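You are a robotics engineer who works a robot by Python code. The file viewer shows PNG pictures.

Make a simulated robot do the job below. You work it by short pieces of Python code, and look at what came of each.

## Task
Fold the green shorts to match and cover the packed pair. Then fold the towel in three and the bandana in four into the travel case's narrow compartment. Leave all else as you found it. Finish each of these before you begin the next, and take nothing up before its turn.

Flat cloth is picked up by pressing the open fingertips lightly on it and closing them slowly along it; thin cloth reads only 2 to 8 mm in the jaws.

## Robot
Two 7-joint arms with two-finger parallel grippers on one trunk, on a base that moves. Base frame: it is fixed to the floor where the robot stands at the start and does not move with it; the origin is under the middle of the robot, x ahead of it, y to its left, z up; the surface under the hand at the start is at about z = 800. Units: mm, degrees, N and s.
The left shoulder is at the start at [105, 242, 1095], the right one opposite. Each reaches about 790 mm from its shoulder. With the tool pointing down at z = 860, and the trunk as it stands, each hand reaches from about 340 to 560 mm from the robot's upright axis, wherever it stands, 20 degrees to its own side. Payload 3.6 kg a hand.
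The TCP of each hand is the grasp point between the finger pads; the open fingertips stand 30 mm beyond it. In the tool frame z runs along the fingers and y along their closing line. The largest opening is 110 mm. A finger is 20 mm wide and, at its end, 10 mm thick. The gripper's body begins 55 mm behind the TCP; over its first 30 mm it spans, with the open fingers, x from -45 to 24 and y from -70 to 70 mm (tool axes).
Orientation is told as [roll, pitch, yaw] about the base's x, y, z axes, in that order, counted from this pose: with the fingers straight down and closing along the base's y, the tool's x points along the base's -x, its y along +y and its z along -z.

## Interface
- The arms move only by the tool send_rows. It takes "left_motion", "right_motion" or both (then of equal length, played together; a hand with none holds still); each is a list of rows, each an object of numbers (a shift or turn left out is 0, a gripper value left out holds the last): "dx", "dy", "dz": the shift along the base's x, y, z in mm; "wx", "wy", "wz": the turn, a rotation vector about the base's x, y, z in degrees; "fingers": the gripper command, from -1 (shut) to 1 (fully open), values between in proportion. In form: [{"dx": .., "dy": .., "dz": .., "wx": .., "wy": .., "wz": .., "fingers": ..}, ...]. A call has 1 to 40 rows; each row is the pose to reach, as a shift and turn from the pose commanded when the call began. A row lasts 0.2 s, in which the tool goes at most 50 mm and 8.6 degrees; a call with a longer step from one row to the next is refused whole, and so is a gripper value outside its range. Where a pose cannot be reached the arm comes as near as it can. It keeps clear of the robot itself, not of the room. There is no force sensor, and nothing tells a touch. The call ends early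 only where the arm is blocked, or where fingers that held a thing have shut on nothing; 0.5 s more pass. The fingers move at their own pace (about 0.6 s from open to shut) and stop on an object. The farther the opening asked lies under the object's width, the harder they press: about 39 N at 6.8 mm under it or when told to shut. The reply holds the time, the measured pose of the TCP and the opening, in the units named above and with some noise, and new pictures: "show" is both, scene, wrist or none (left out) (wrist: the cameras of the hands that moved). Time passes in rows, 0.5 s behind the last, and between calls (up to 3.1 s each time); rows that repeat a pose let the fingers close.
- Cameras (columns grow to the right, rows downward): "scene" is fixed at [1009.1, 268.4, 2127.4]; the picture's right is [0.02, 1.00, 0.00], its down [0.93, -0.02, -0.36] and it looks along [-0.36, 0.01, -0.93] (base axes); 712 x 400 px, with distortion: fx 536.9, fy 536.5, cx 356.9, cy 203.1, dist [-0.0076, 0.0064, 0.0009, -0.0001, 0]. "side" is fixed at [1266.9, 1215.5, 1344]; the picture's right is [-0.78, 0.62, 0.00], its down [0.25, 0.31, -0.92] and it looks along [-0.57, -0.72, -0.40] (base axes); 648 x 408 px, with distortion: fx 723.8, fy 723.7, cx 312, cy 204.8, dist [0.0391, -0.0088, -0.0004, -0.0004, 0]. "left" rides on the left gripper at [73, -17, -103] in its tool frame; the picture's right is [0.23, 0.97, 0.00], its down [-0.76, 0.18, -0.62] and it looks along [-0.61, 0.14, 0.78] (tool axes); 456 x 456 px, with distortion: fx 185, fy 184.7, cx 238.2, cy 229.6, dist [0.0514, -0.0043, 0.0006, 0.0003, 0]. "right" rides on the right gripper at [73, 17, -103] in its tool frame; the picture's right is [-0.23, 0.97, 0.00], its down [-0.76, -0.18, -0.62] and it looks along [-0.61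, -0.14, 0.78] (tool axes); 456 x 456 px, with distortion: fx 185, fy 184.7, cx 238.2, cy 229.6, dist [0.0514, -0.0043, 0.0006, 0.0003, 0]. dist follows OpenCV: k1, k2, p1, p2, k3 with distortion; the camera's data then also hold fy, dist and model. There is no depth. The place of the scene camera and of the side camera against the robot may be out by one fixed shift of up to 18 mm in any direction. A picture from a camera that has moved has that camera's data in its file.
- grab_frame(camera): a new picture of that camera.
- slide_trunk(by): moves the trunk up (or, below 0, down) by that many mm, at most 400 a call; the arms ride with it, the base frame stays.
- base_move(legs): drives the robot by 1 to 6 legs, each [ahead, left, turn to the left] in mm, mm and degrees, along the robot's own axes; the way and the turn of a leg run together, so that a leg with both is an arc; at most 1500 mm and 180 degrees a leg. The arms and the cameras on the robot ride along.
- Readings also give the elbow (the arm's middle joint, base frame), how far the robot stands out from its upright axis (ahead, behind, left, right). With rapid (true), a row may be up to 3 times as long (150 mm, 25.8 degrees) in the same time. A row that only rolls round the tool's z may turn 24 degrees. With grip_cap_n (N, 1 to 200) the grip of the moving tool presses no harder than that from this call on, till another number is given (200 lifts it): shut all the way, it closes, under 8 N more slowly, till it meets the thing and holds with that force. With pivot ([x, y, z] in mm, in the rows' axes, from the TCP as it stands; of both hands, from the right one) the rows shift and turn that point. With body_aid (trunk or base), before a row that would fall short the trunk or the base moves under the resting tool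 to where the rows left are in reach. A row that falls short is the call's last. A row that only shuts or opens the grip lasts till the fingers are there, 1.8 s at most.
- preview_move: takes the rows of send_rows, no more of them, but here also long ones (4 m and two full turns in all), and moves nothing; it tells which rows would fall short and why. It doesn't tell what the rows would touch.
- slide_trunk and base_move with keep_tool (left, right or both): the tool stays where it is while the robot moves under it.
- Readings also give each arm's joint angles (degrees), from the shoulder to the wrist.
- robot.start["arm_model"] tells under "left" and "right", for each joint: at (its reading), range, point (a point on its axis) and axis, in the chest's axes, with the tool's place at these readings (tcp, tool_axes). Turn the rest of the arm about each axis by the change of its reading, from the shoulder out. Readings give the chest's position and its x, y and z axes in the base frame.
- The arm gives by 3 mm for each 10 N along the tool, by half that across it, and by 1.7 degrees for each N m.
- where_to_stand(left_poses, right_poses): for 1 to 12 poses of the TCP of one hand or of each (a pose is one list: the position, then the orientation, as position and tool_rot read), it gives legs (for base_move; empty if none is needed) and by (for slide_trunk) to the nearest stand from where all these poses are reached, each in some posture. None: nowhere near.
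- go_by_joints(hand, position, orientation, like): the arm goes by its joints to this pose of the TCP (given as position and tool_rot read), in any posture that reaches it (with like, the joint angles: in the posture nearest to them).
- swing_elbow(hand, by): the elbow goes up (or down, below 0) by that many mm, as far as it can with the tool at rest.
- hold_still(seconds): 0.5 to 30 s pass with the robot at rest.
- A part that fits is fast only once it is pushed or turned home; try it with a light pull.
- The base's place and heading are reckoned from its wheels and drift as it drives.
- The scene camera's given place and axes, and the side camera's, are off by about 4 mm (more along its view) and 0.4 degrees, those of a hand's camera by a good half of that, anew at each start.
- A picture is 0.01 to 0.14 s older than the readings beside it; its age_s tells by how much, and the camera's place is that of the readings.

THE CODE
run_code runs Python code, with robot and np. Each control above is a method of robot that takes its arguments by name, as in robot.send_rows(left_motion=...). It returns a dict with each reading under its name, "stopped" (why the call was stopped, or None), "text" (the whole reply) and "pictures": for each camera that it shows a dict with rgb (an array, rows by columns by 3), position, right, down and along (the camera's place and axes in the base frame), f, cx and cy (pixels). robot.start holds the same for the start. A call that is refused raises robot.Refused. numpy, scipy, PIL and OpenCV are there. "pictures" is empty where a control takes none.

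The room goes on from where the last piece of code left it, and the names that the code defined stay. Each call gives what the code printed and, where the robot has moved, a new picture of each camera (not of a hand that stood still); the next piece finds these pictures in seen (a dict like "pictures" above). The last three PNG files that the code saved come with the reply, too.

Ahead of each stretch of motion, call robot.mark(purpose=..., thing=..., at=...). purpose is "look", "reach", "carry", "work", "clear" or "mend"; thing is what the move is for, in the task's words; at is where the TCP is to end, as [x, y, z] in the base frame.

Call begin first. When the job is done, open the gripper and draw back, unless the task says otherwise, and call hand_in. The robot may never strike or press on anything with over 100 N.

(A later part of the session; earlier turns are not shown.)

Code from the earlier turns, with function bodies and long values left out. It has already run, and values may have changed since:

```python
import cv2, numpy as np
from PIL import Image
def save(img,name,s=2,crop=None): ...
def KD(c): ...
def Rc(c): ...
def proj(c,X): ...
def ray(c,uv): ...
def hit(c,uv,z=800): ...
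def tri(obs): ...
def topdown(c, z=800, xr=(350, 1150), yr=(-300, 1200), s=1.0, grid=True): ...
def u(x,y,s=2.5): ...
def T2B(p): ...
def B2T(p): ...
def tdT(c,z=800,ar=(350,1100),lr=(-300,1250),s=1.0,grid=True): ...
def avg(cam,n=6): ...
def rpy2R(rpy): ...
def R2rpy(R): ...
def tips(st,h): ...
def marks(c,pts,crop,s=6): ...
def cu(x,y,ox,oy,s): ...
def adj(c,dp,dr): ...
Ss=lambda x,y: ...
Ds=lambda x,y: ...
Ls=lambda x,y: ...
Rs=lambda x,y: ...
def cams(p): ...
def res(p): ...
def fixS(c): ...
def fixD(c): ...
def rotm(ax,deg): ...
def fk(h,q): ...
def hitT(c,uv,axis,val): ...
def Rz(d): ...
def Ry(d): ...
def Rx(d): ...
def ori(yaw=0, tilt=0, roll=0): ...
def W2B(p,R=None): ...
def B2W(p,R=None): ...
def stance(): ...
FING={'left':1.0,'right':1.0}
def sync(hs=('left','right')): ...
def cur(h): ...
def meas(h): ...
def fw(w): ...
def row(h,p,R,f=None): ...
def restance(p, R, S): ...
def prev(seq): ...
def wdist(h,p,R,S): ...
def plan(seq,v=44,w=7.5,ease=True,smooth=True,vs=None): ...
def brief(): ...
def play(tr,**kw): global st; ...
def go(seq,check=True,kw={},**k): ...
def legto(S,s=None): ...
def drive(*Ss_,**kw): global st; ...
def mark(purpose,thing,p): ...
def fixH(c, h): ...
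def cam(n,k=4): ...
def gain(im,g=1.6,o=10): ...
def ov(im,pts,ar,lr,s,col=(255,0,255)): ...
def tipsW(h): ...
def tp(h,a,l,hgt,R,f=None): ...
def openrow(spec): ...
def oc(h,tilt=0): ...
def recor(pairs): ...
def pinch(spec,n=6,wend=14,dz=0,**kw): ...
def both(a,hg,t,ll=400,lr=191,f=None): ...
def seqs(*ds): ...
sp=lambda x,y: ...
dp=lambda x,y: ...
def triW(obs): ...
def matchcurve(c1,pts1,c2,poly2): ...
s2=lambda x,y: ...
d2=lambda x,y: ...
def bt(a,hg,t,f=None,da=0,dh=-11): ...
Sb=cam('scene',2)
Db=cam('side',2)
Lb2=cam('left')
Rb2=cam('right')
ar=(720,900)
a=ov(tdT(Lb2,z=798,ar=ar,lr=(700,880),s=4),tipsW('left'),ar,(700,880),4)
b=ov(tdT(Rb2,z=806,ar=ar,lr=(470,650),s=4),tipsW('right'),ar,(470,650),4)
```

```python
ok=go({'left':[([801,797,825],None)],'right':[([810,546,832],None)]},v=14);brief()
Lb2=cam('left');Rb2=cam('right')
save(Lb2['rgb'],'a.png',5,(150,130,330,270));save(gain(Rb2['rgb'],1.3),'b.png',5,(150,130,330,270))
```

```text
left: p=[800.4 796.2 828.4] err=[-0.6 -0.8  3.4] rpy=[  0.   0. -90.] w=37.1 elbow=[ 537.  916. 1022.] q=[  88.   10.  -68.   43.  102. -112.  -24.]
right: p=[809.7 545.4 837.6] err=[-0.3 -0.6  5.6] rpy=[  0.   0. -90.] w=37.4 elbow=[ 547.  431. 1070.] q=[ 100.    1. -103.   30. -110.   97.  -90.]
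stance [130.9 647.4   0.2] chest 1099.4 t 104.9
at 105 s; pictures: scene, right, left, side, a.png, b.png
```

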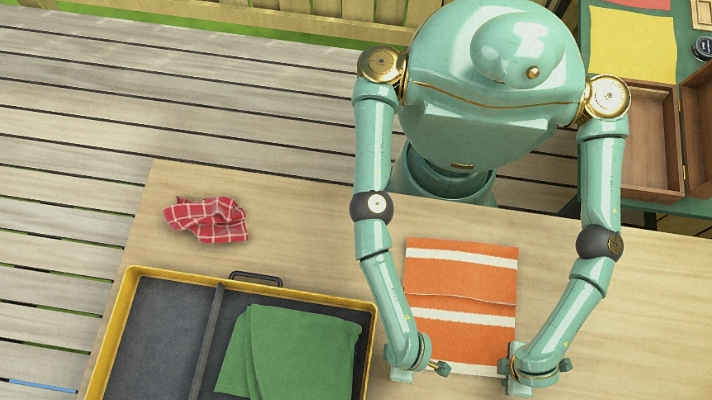

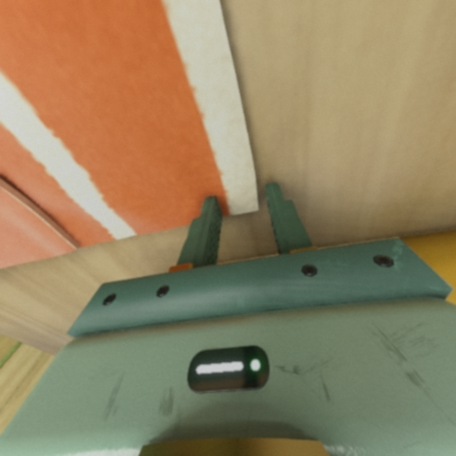

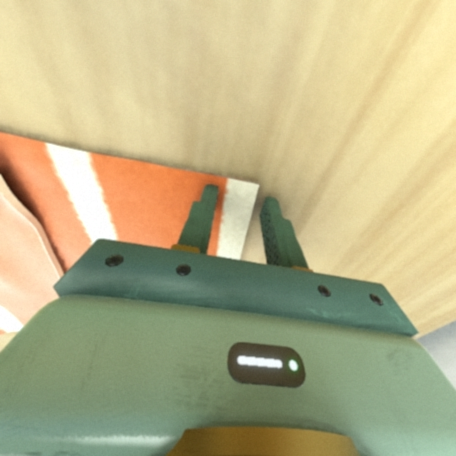

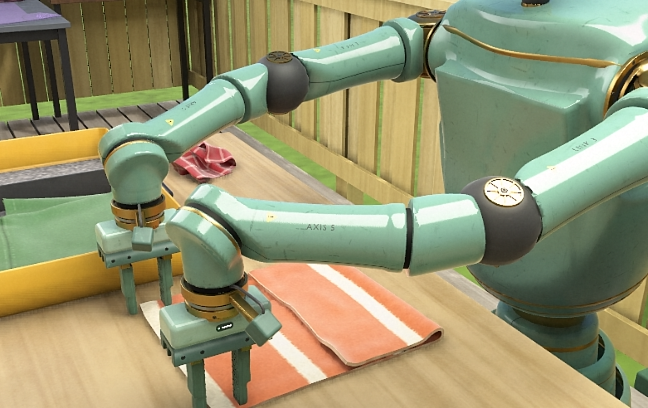

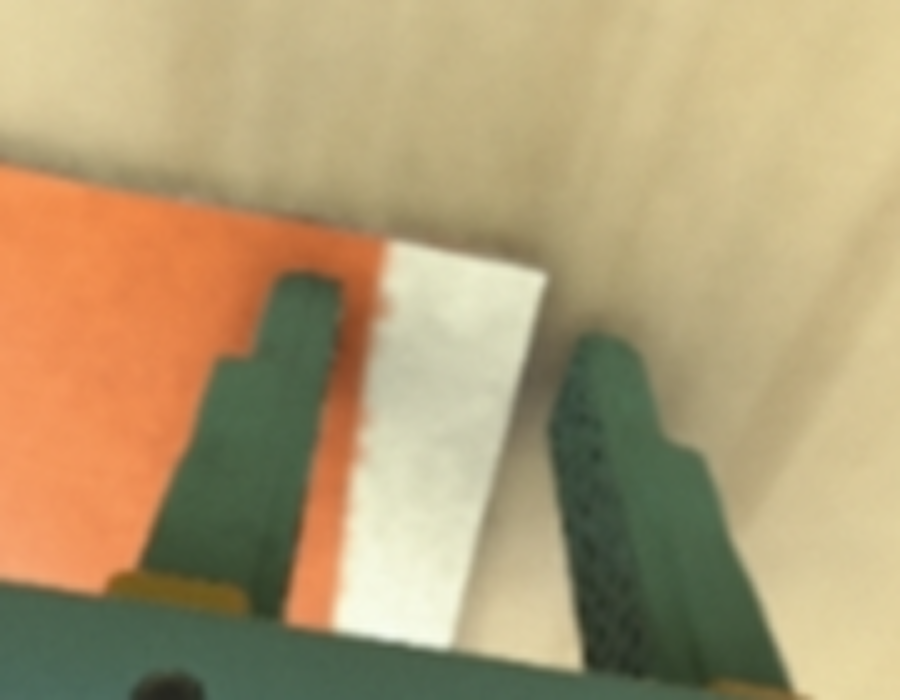

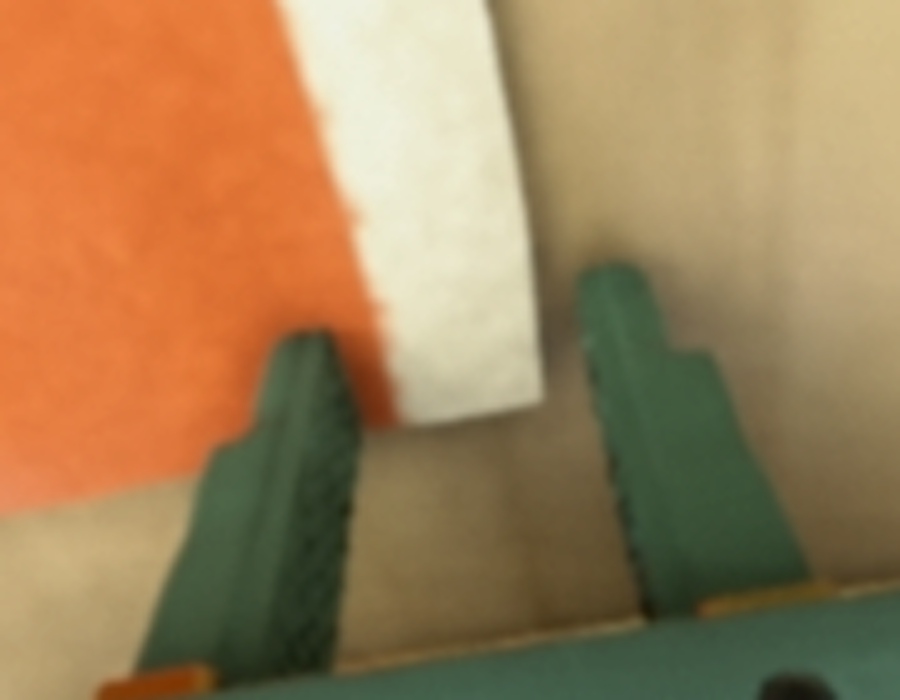

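```python
def pinch(spec,n=6,wend=14,dz=0,**kw):
    tr={}
    for h,sh in spec.items():
        p,R=cur(h);p=p+np.array([0,0,dz[h] if isinstance(dz,dict) else dz]);w0=(FING[h]+1)*55;y=R[:,1].copy();y[2]=0
        ws=list(np.linspace(w0,wend,n+1)[1:])
        tr[h]=[(p+y*sh*(w0-w)/(w0-4),R,fw(w)) for w in ws]+[(p+y*sh,R,-1.0)]*2
    return play(tr,**kw)
mark('work','towel: fold the far third over',[540,790,845])
pinch({'left':-14,'right':-14},n=5,dz={'left':0,'right':2});brief()
Lb2=cam('left');Rb2=cam('right')
save(Lb2['rgb'],'a.png',5,(150,130,330,270));save(gain(Rb2['rgb'],1.3),'b.png',5,(150,130,330,270))
```

```text
left: p=[787.1 796.8 828.3] err=[ 0.1 -0.2  3.3] rpy=[  1.  -0. -90.] w=5.1 elbow=[ 533.  938. 1014.] q=[  87.   14.  -68.   52.  103. -113.  -18.]
right: p=[796.5 546.2 837.4] err=[0.5 0.2 3.4] rpy=[  0.   0. -90.] w=5.3 elbow=[ 549.  400. 1075.] q=[ 101.    6. -102.   43. -111.   95.  -82.]
stance [131.  647.6   0.2] chest 1099.2 t 106.5
at 107 s; pictures: scene, right, left, side, a.png, b.png
```

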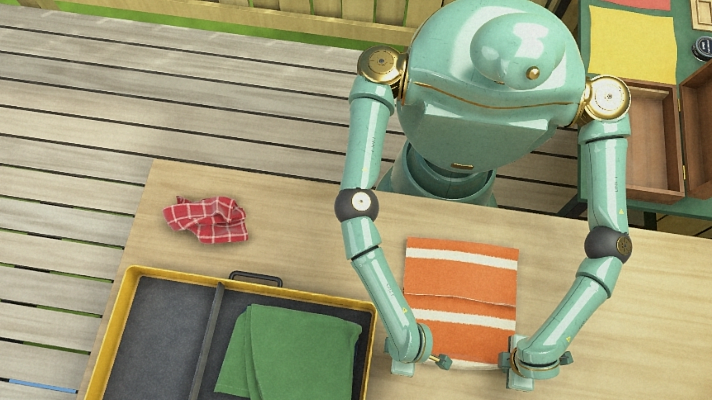

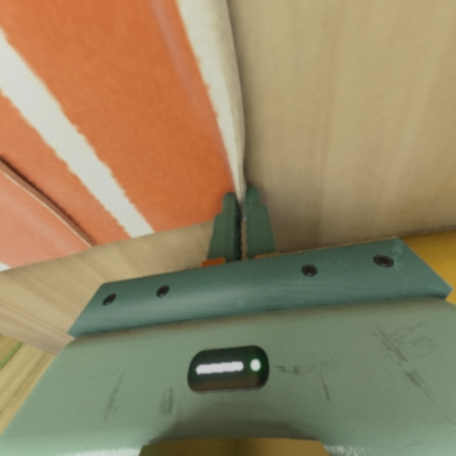

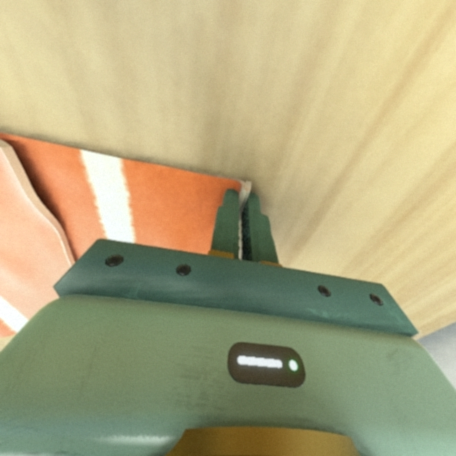

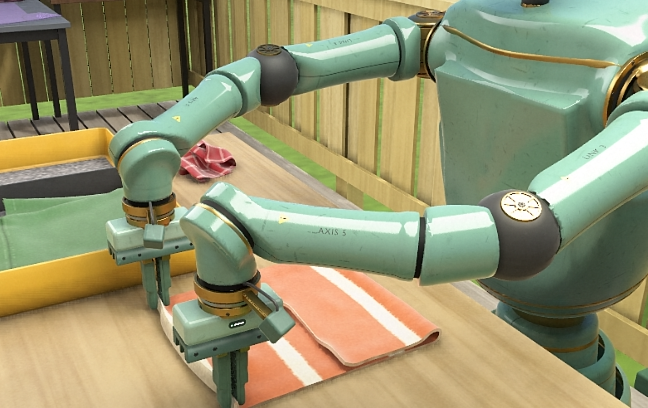

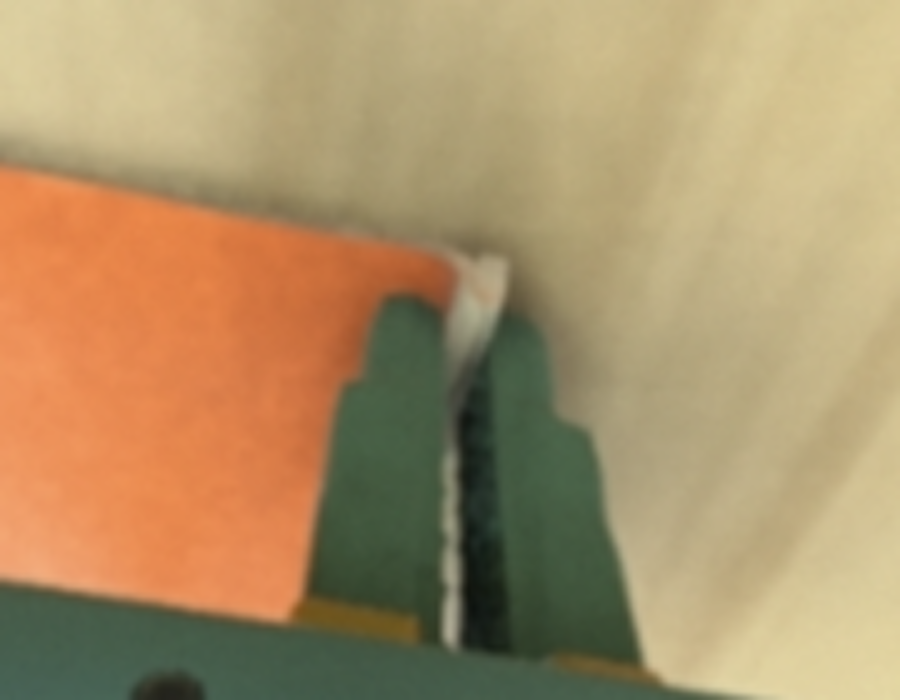

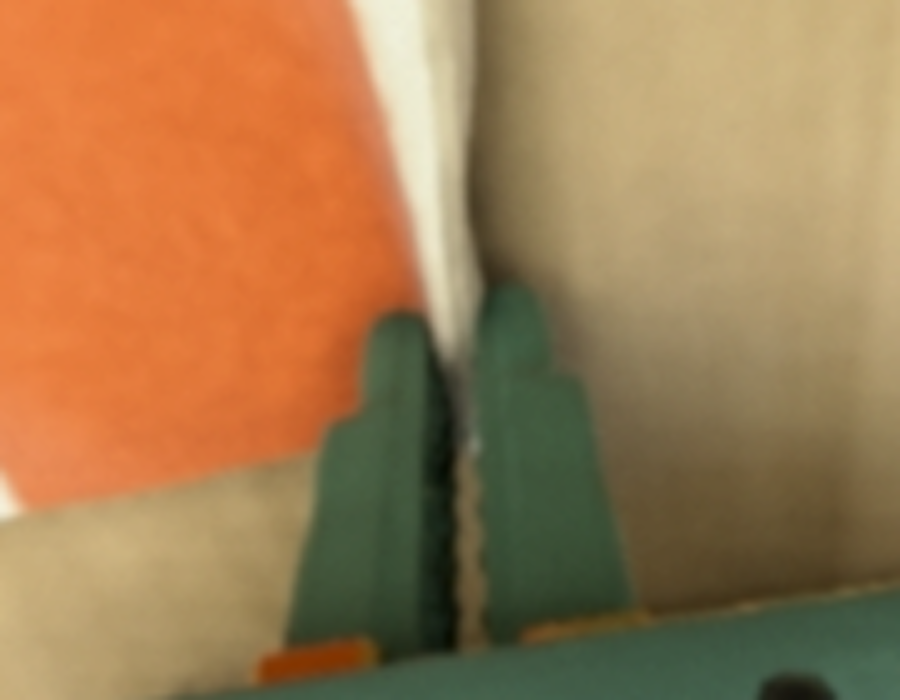

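```python
def b2(a,hg,t,f=None,da=-10,dl=0): return {'left':tp('left',a+da,796+dl,hg,oc('left',t),f),'right':tp('right',a,546+dl,hg+3,oc('right',t),f)}
ok=go(seqs(b2(778,50,-4),b2(728,98,0,dl=-1),b2(668,114,6,dl=-2),b2(610,98,13,dl=-3,da=-11),b2(566,60,18,dl=-4,da=-12),b2(546,24,20,dl=-5,da=-13)),v=30);brief()
Sb=cam('scene',2);Db=cam('side',2)
save(Db['rgb'],'a.png',4,(220,170,520,408));Image.fromarray(tdT(Sb,z=812,ar=(380,750),lr=(450,900),s=2.5)).save('b.png')
```

```text
left: p=[522.5 791.1 847.2] err=[-0.2  0.1  0. ] rpy=[ 20.  -0. -90.] w=5.1 elbow=[ 462. 1080.  999.] q=[  80.   43.  -84.  142.   94. -123.   46.]
right: p=[535.3 540.7 856.6] err=[-0.5 -0.3  0.4] rpy=[ 20.   0. -90.] w=5.3 elbow=[ 515.  263. 1102.] q=[ 107.   32. -107.  136. -150.  100.  -12.]
stance [130.9 647.5   0.2] chest 1099.9 t 109.9
at 110 s; pictures: scene, right, left, side, a.png, b.png
```

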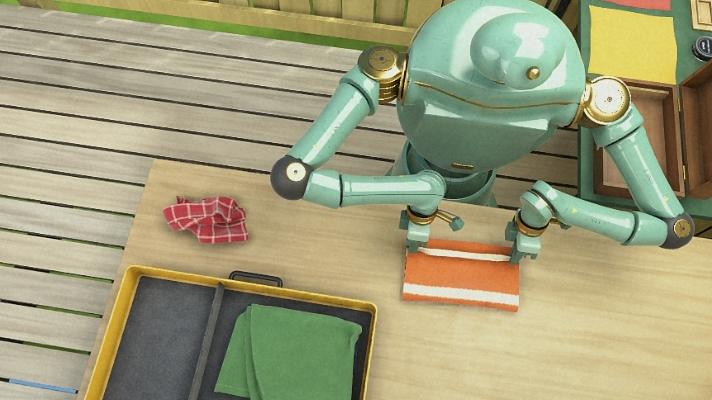

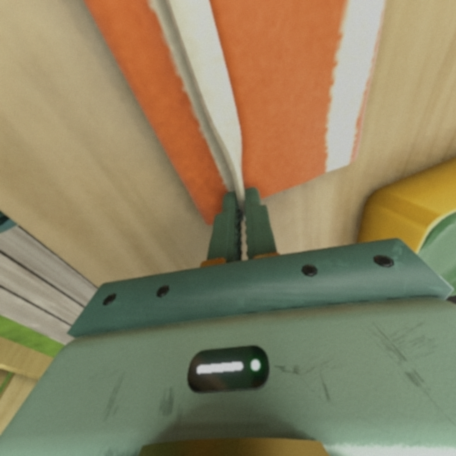

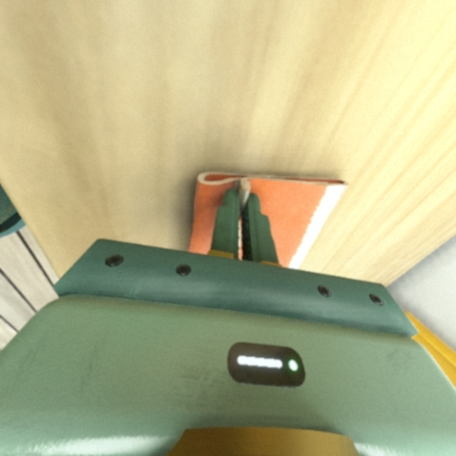

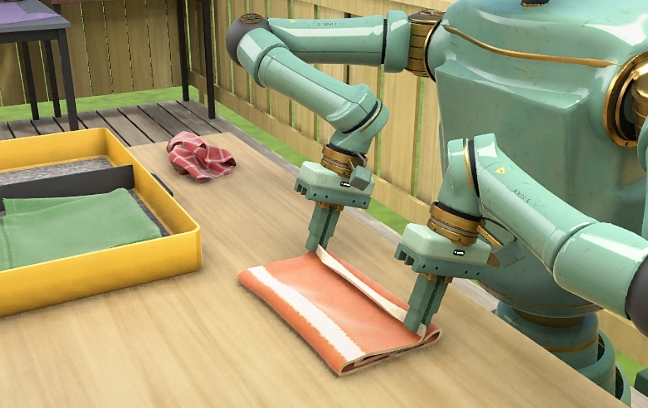

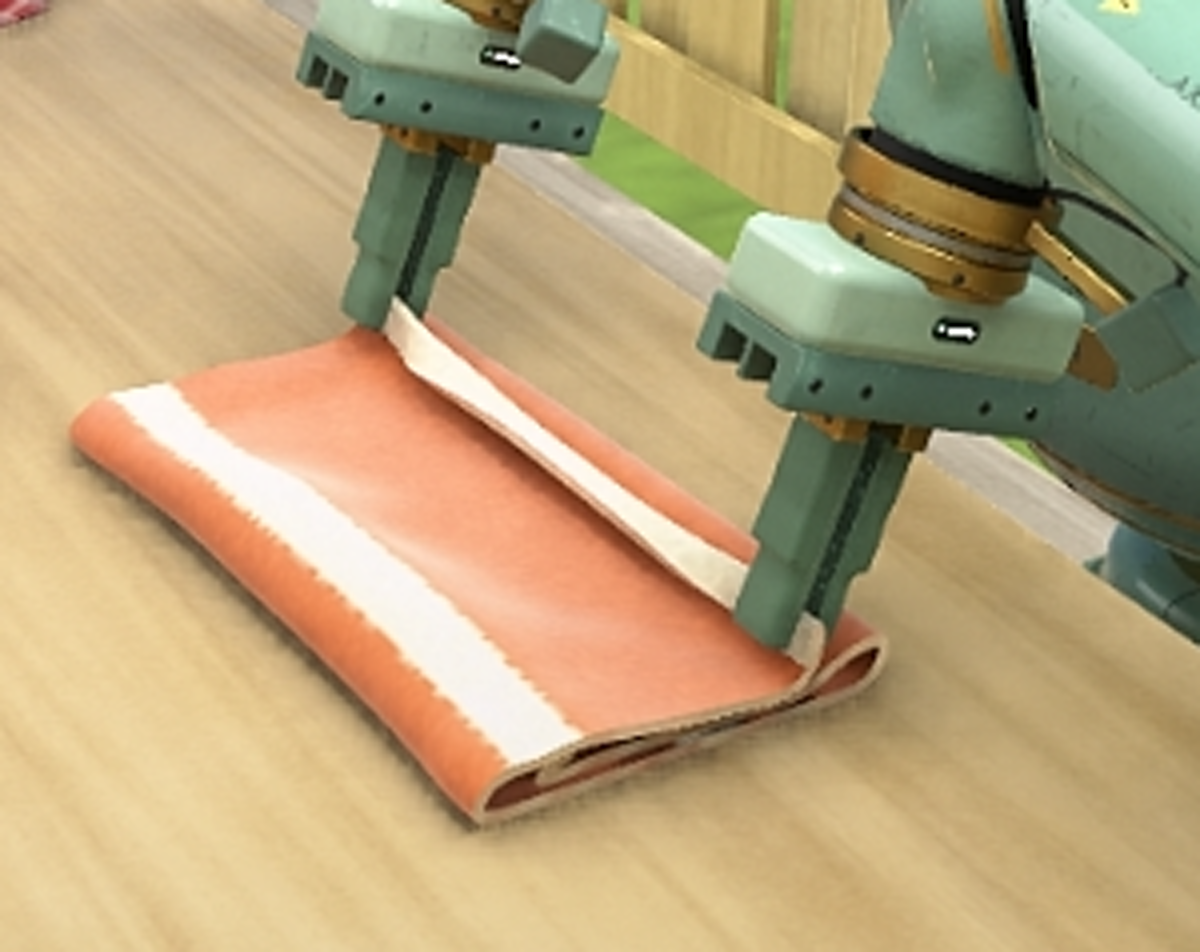

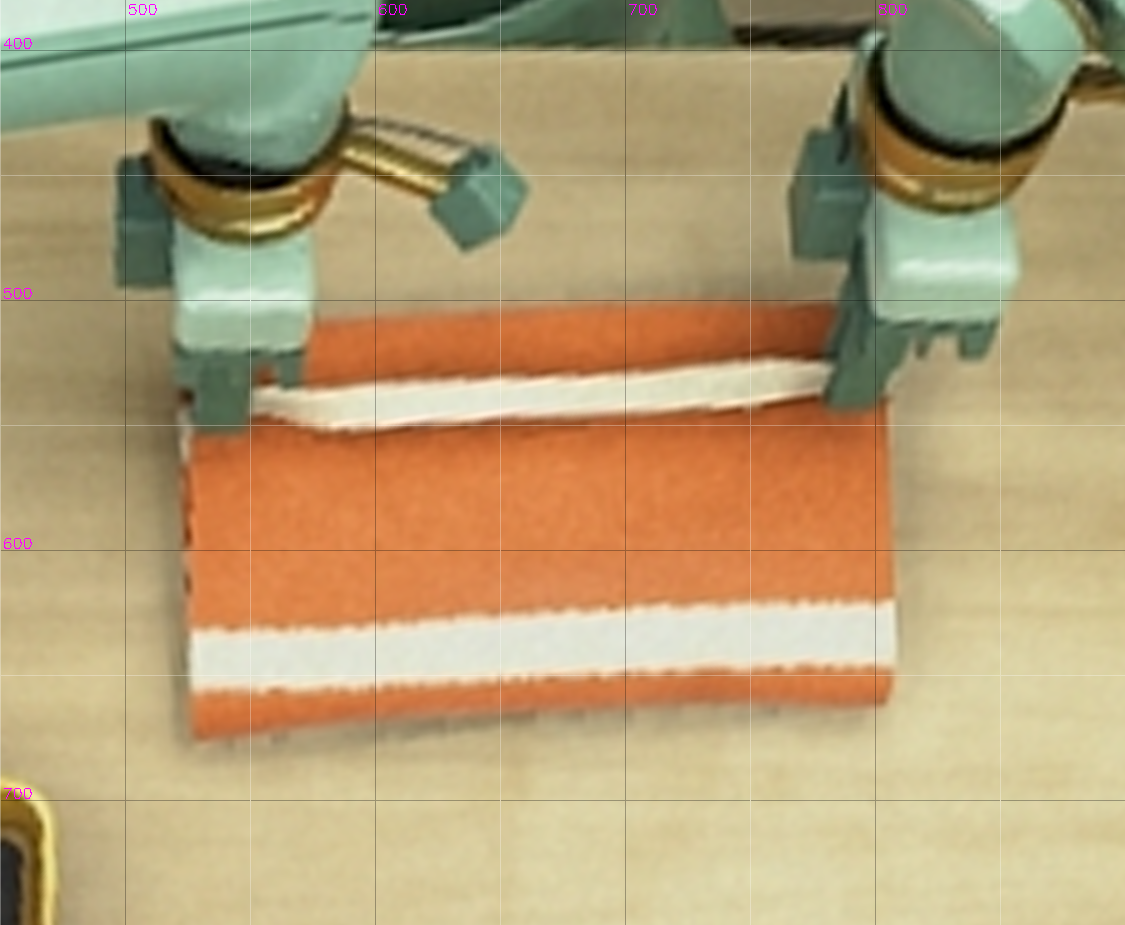

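```python
mark('clear','towel',[500,790,900])
ok=go(seqs(b2(545,28,14,fw(30),dl=-5,da=-13),b2(522,27,7,fw(36),dl=-5,da=-13),b2(494,30,2,fw(36),dl=-5,da=-11),b2(495,75,0,fw(44),dl=-5,da=-8)),v=25,vs=[6,14,16,30]);brief()
Sb=cam('scene',2);Db=cam('side',2)
save(Db['rgb'],'a.png',4,(220,170,520,408));Image.fromarray(tdT(Sb,z=812,ar=(380,750),lr=(450,900),s=2.5)).save('b.png')
```

```text
left: p=[486.9 791.  900.2] err=[-0.1  0.   0.2] rpy=[  0.  -0. -90.] w=44.0 elbow=[ 479. 1079. 1059.] q=[  94.   43.  -82.  138.  127. -119.   45.]
right: p=[494.8 541.  909.8] err=[-0.2  0.   0.8] rpy=[  0.  -0. -90.] w=42.2 elbow=[ 510.  253. 1116.] q=[ 109.   35.  -94.  134. -121.  105.  -24.]
stance [130.9 647.5   0.3] chest 1099.4 t 111.8
at 112 s; pictures: scene, right, left, side, a.png, b.png
```

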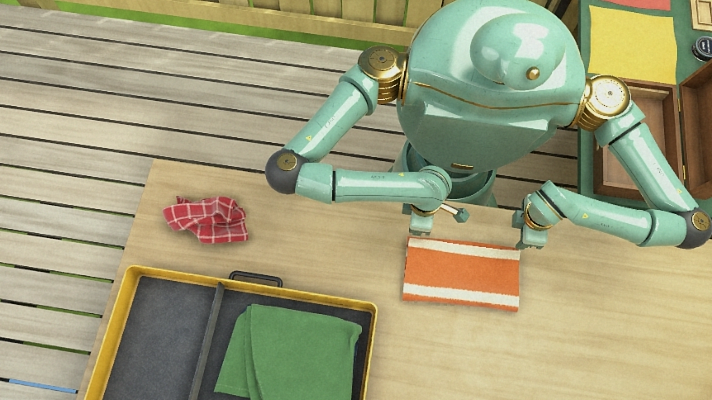

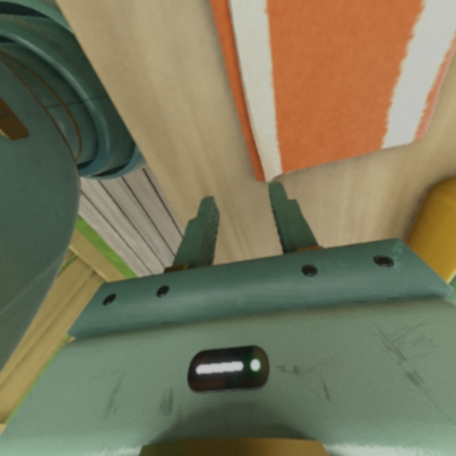

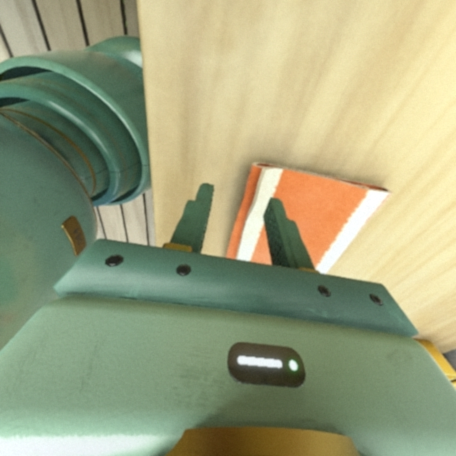

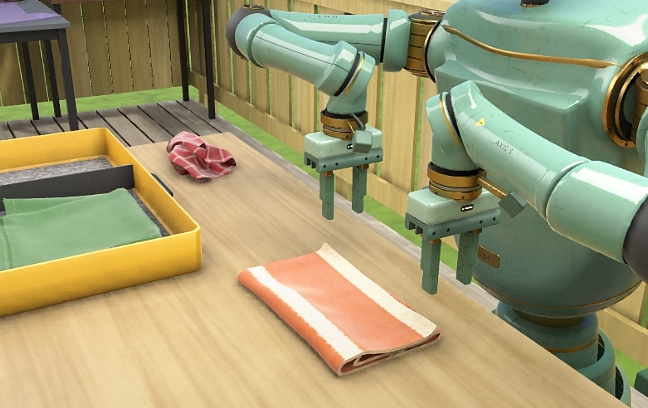

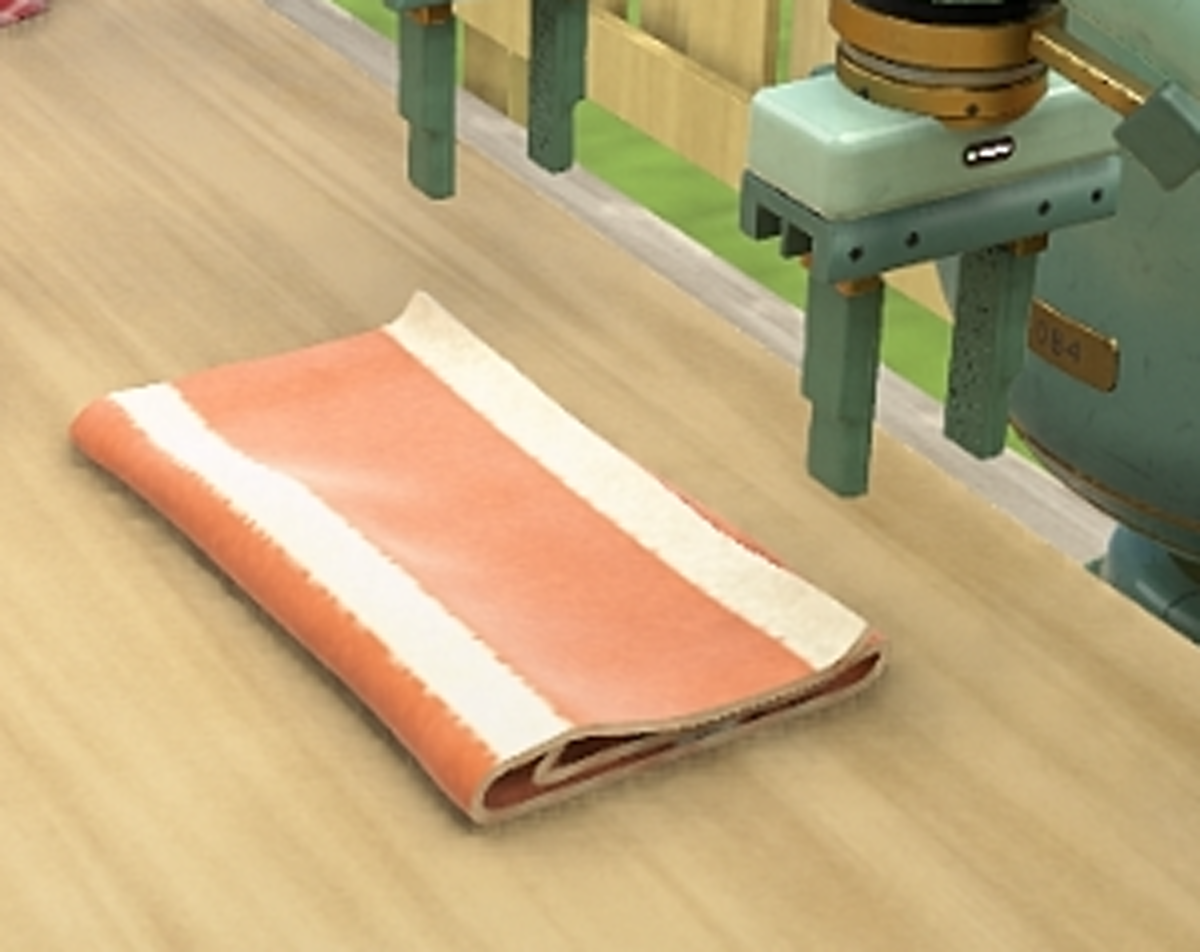

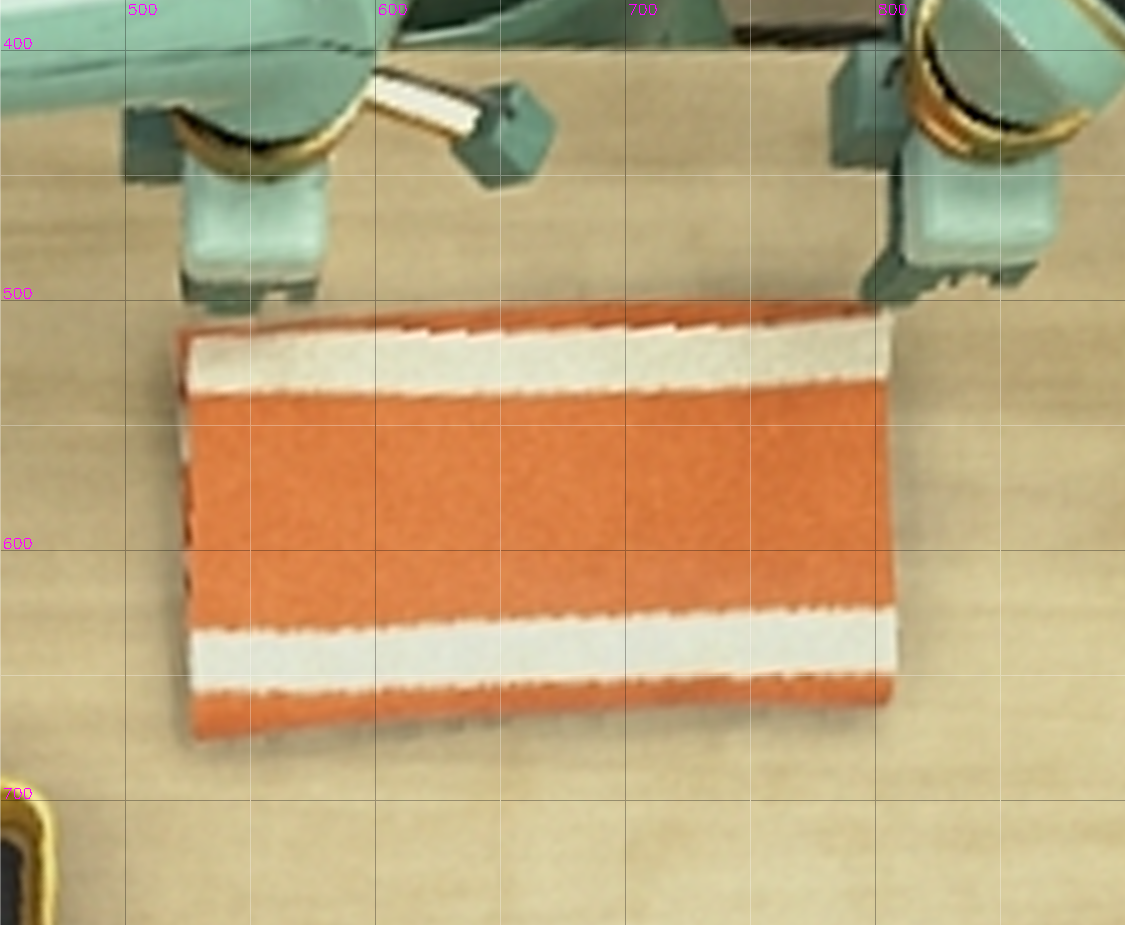

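```python
def ham(a,l,hg,yaw,span,rl,rr,f=None,tl=0,tr=0,dh=0):
    y=np.array([-np.sin(np.radians(yaw)),np.cos(np.radians(yaw))]);cL=np.array([a,l])+y*span/2;cR=np.array([a,l])-y*span/2
    return {'left':tp('left',cL[0],cL[1],hg+dh,ori(yaw,tl,rl),f),'right':tp('right',cR[0],cR[1],hg+2,ori(yaw,tr,rr),f)}
def rs(d,S): return {h:restance(x[0],x[1],S) for h,x in d.items()}
S_=stance()
for S,rl,rr in (((180,60,-28),25,25),((180,60,-28),22,18),((185,100,-35),22,28),((185,40,-20),30,15),((185,20,-15),35,12)):
    ds=[rs(ham(588,665,60,2.4,240,-7,7),S_),rs(ham(588,665,8,2.4,205,-7,7),S_),rs(ham(620,665,150,-20,203,0,7),S_),rs(ham(800,20,150,-70,203,15,15),S),rs(ham(880,-18,120,-90,203,rl,rr),S),rs(ham(880,-18,14,-90,203,rl,rr),S)]
    d=ham(880,-18,14,-90,203,rl,rr)
    print(S,rl,rr,wdist('left',*d['left'][:2],S)[0],wdist('right',*d['right'][:2],S)[0],prev(seqs(*ds))[:330])
```

```text
(180, 60, -28) 25 25 562 562 every row is in reach
(180, 60, -28) 22 18 571 584 right hand would fall short: row 5, 6 (row 5: joint 2 at its end (1 is at the shoulder); short by 15.0 mm and 4.0 degrees; the last pose is in reach with the trunk moved by -100.0 mm; with body_aid the robot looks for a place from which the rows are in reach)
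(185, 100, -35) 22 28 556 566 right hand would fall short: row 6 (row 6: joint 2 at its end (1 is at the shoulder); short by 80.0 mm and 0.0 degrees; the last pose is in reach with the trunk moved by -50.0 mm; with body_aid the robot looks for a place from which the rows are in reach)
(185, 40, -20) 30 15 569 562 every row is in reach
(185, 20, -15) 35 12 570 558 every row is in reach
at 112 s; pictures: scene, side
```

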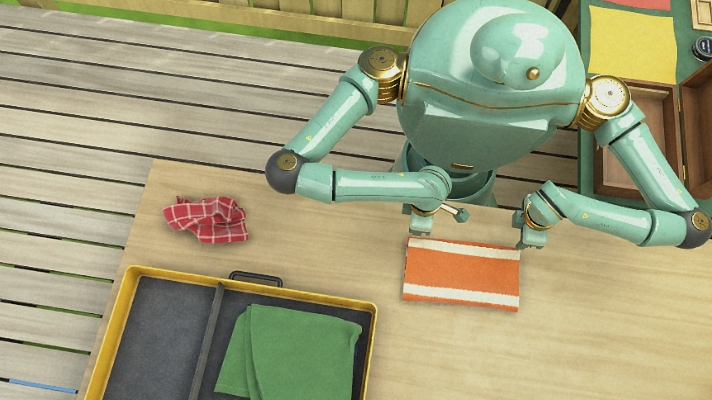

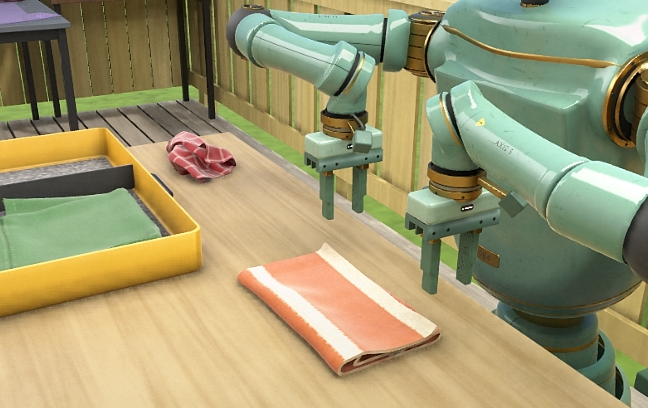

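```python
def epose(E,R,w,sg): return (np.asarray(E,float)-R@np.array([0,sg*w/2,30.]),R,fw(w))
YW=2.4
EL=np.array([584,761.,0]);ER=np.array([592,569.,0])
mark('carry','folded towel: take both short ends',[583,785,828])
ok=go({'left':[epose(EL+[-30,0,870],ori(-40,0,-2),48,-1),epose(EL+[0,0,830],ori(YW,0,-5.2),48,-1)],'right':[epose(ER+[-30,0,876],ori(-40,0,2),48,1),epose(ER+[0,0,836],ori(YW,0,5.2),48,1)]});brief()
Lb2=cam('left');Rb2=cam('right')
ar=(490,680);a=ov(tdT(Lb2,z=803,ar=ar,lr=(700,880),s=4),tipsW('left'),ar,(700,880),4);b=ov(tdT(Rb2,z=808,ar=ar,lr=(460,640),s=4),tipsW('right'),ar,(460,640),4)
Image.fromarray(np.hstack([b,a])).save('b.png')
```

```text
left: p=[583.  787.8 857.1] err=[ 0.1  0.3 -0.6] rpy=[-5.  0.  3.] w=47.0 elbow=[ 482. 1077. 1061.] q=[  96.   42.  -90.  118.  114. -100.  109.]
right: p=[592.9 542.9 863.5] err=[-0.3  0.5 -0.2] rpy=[5. 0. 3.] w=48.3 elbow=[ 511.  257. 1123.] q=[ 111.   34. -107.  114. -112.   84. -128.]
stance [130.9 647.5   0.2] chest 1098.8 t 115.0
at 115 s; pictures: scene, right, left, side, b.png
```

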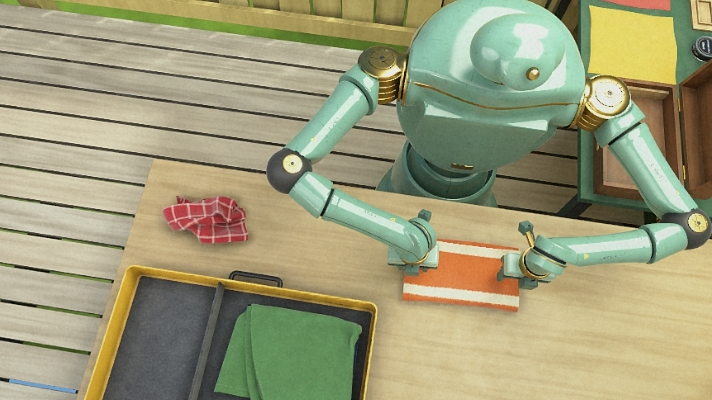

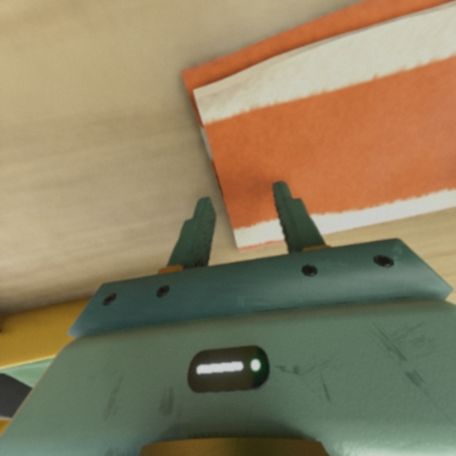

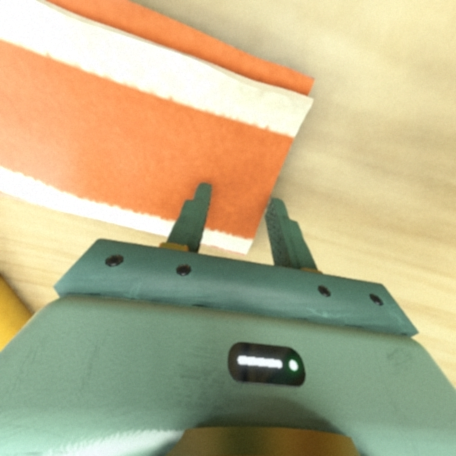

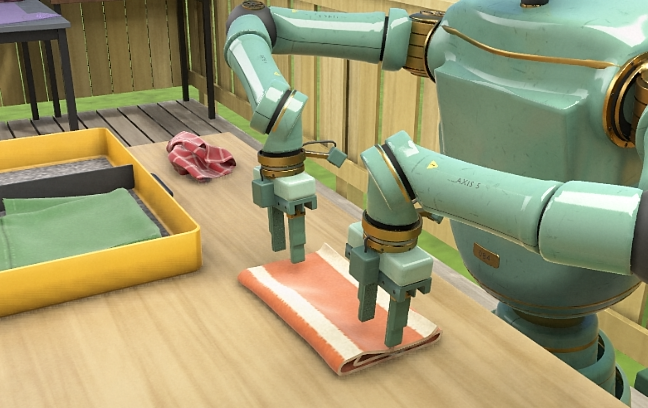

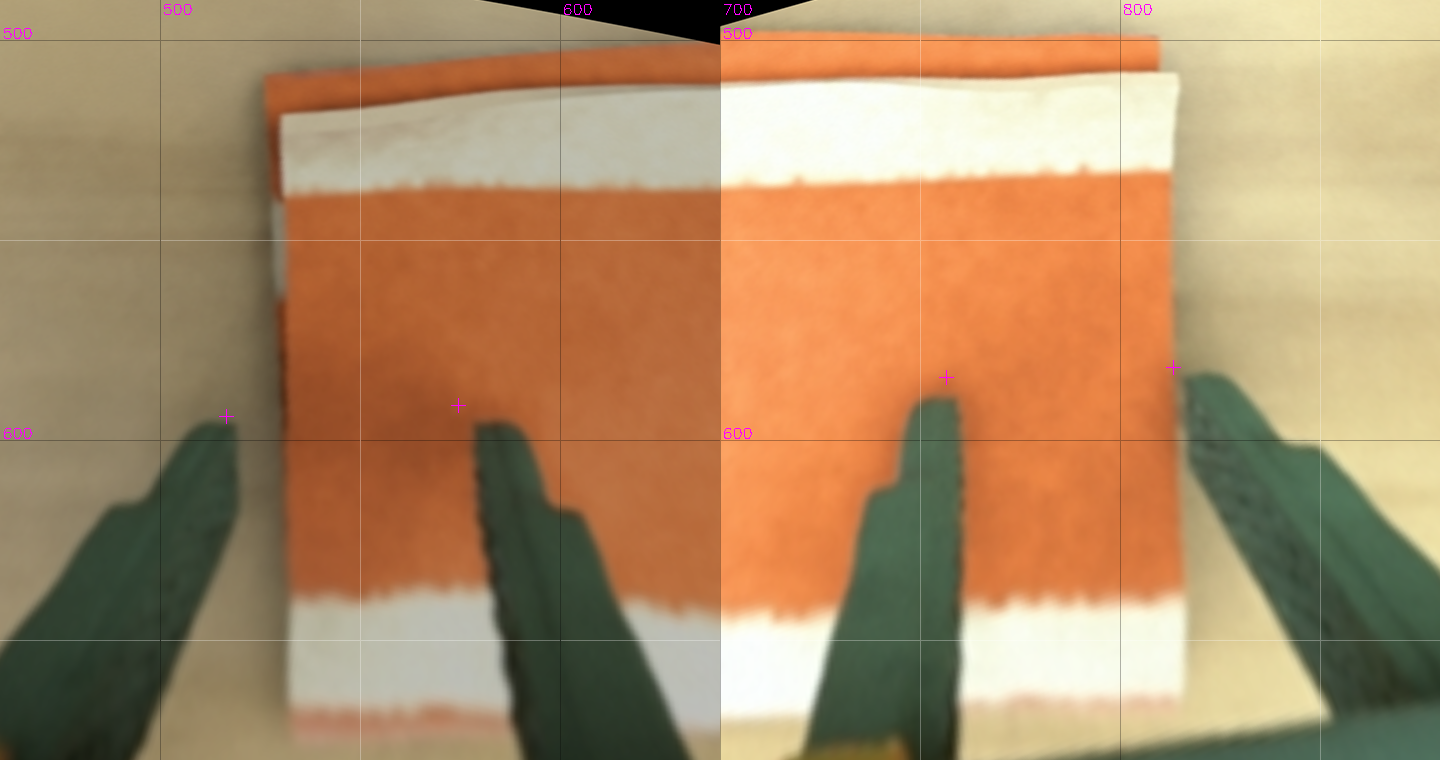

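```python
EL=np.array([582,769.,799]);ER=np.array([591,574.,804.5])
ok=go({'left':[epose(EL+[0,0,18],ori(YW,0,-5.2),48,-1),epose(EL,ori(YW,0,-5.2),48,-1)],'right':[epose(ER+[0,0,18],ori(YW,0,5.2),48,1),epose(ER,ori(YW,0,5.2),48,1)]},v=13);brief()
Lb2=cam('left');Rb2=cam('right');Db=cam('side')
save(Lb2['rgb'],'a.png',5,(150,130,330,270));save(gain(Rb2['rgb'],1.3),'b.png',5,(150,130,330,270));save(Db['rgb'],'c.png',6,(230,230,450,390))
```

```text
left: p=[581.  796.  831.7] err=[0.1 0.4 5. ] rpy=[-6. -0.  2.] w=47.0 elbow=[ 473. 1083. 1044.] q=[ 92.  44. -90. 118. 109. -97. 106.]
right: p=[591.4 547.9 837.1] err=[-0.8  0.5  4.9] rpy=[ 6. -0.  2.] w=47.8 elbow=[ 515.  261. 1105.] q=[ 108.   33. -108.  113. -115.   81. -126.]
stance [130.9 647.5   0.2] chest 1098.9 t 116.6
at 117 s; pictures: scene, right, left, side, a.png, b.png, c.png
```

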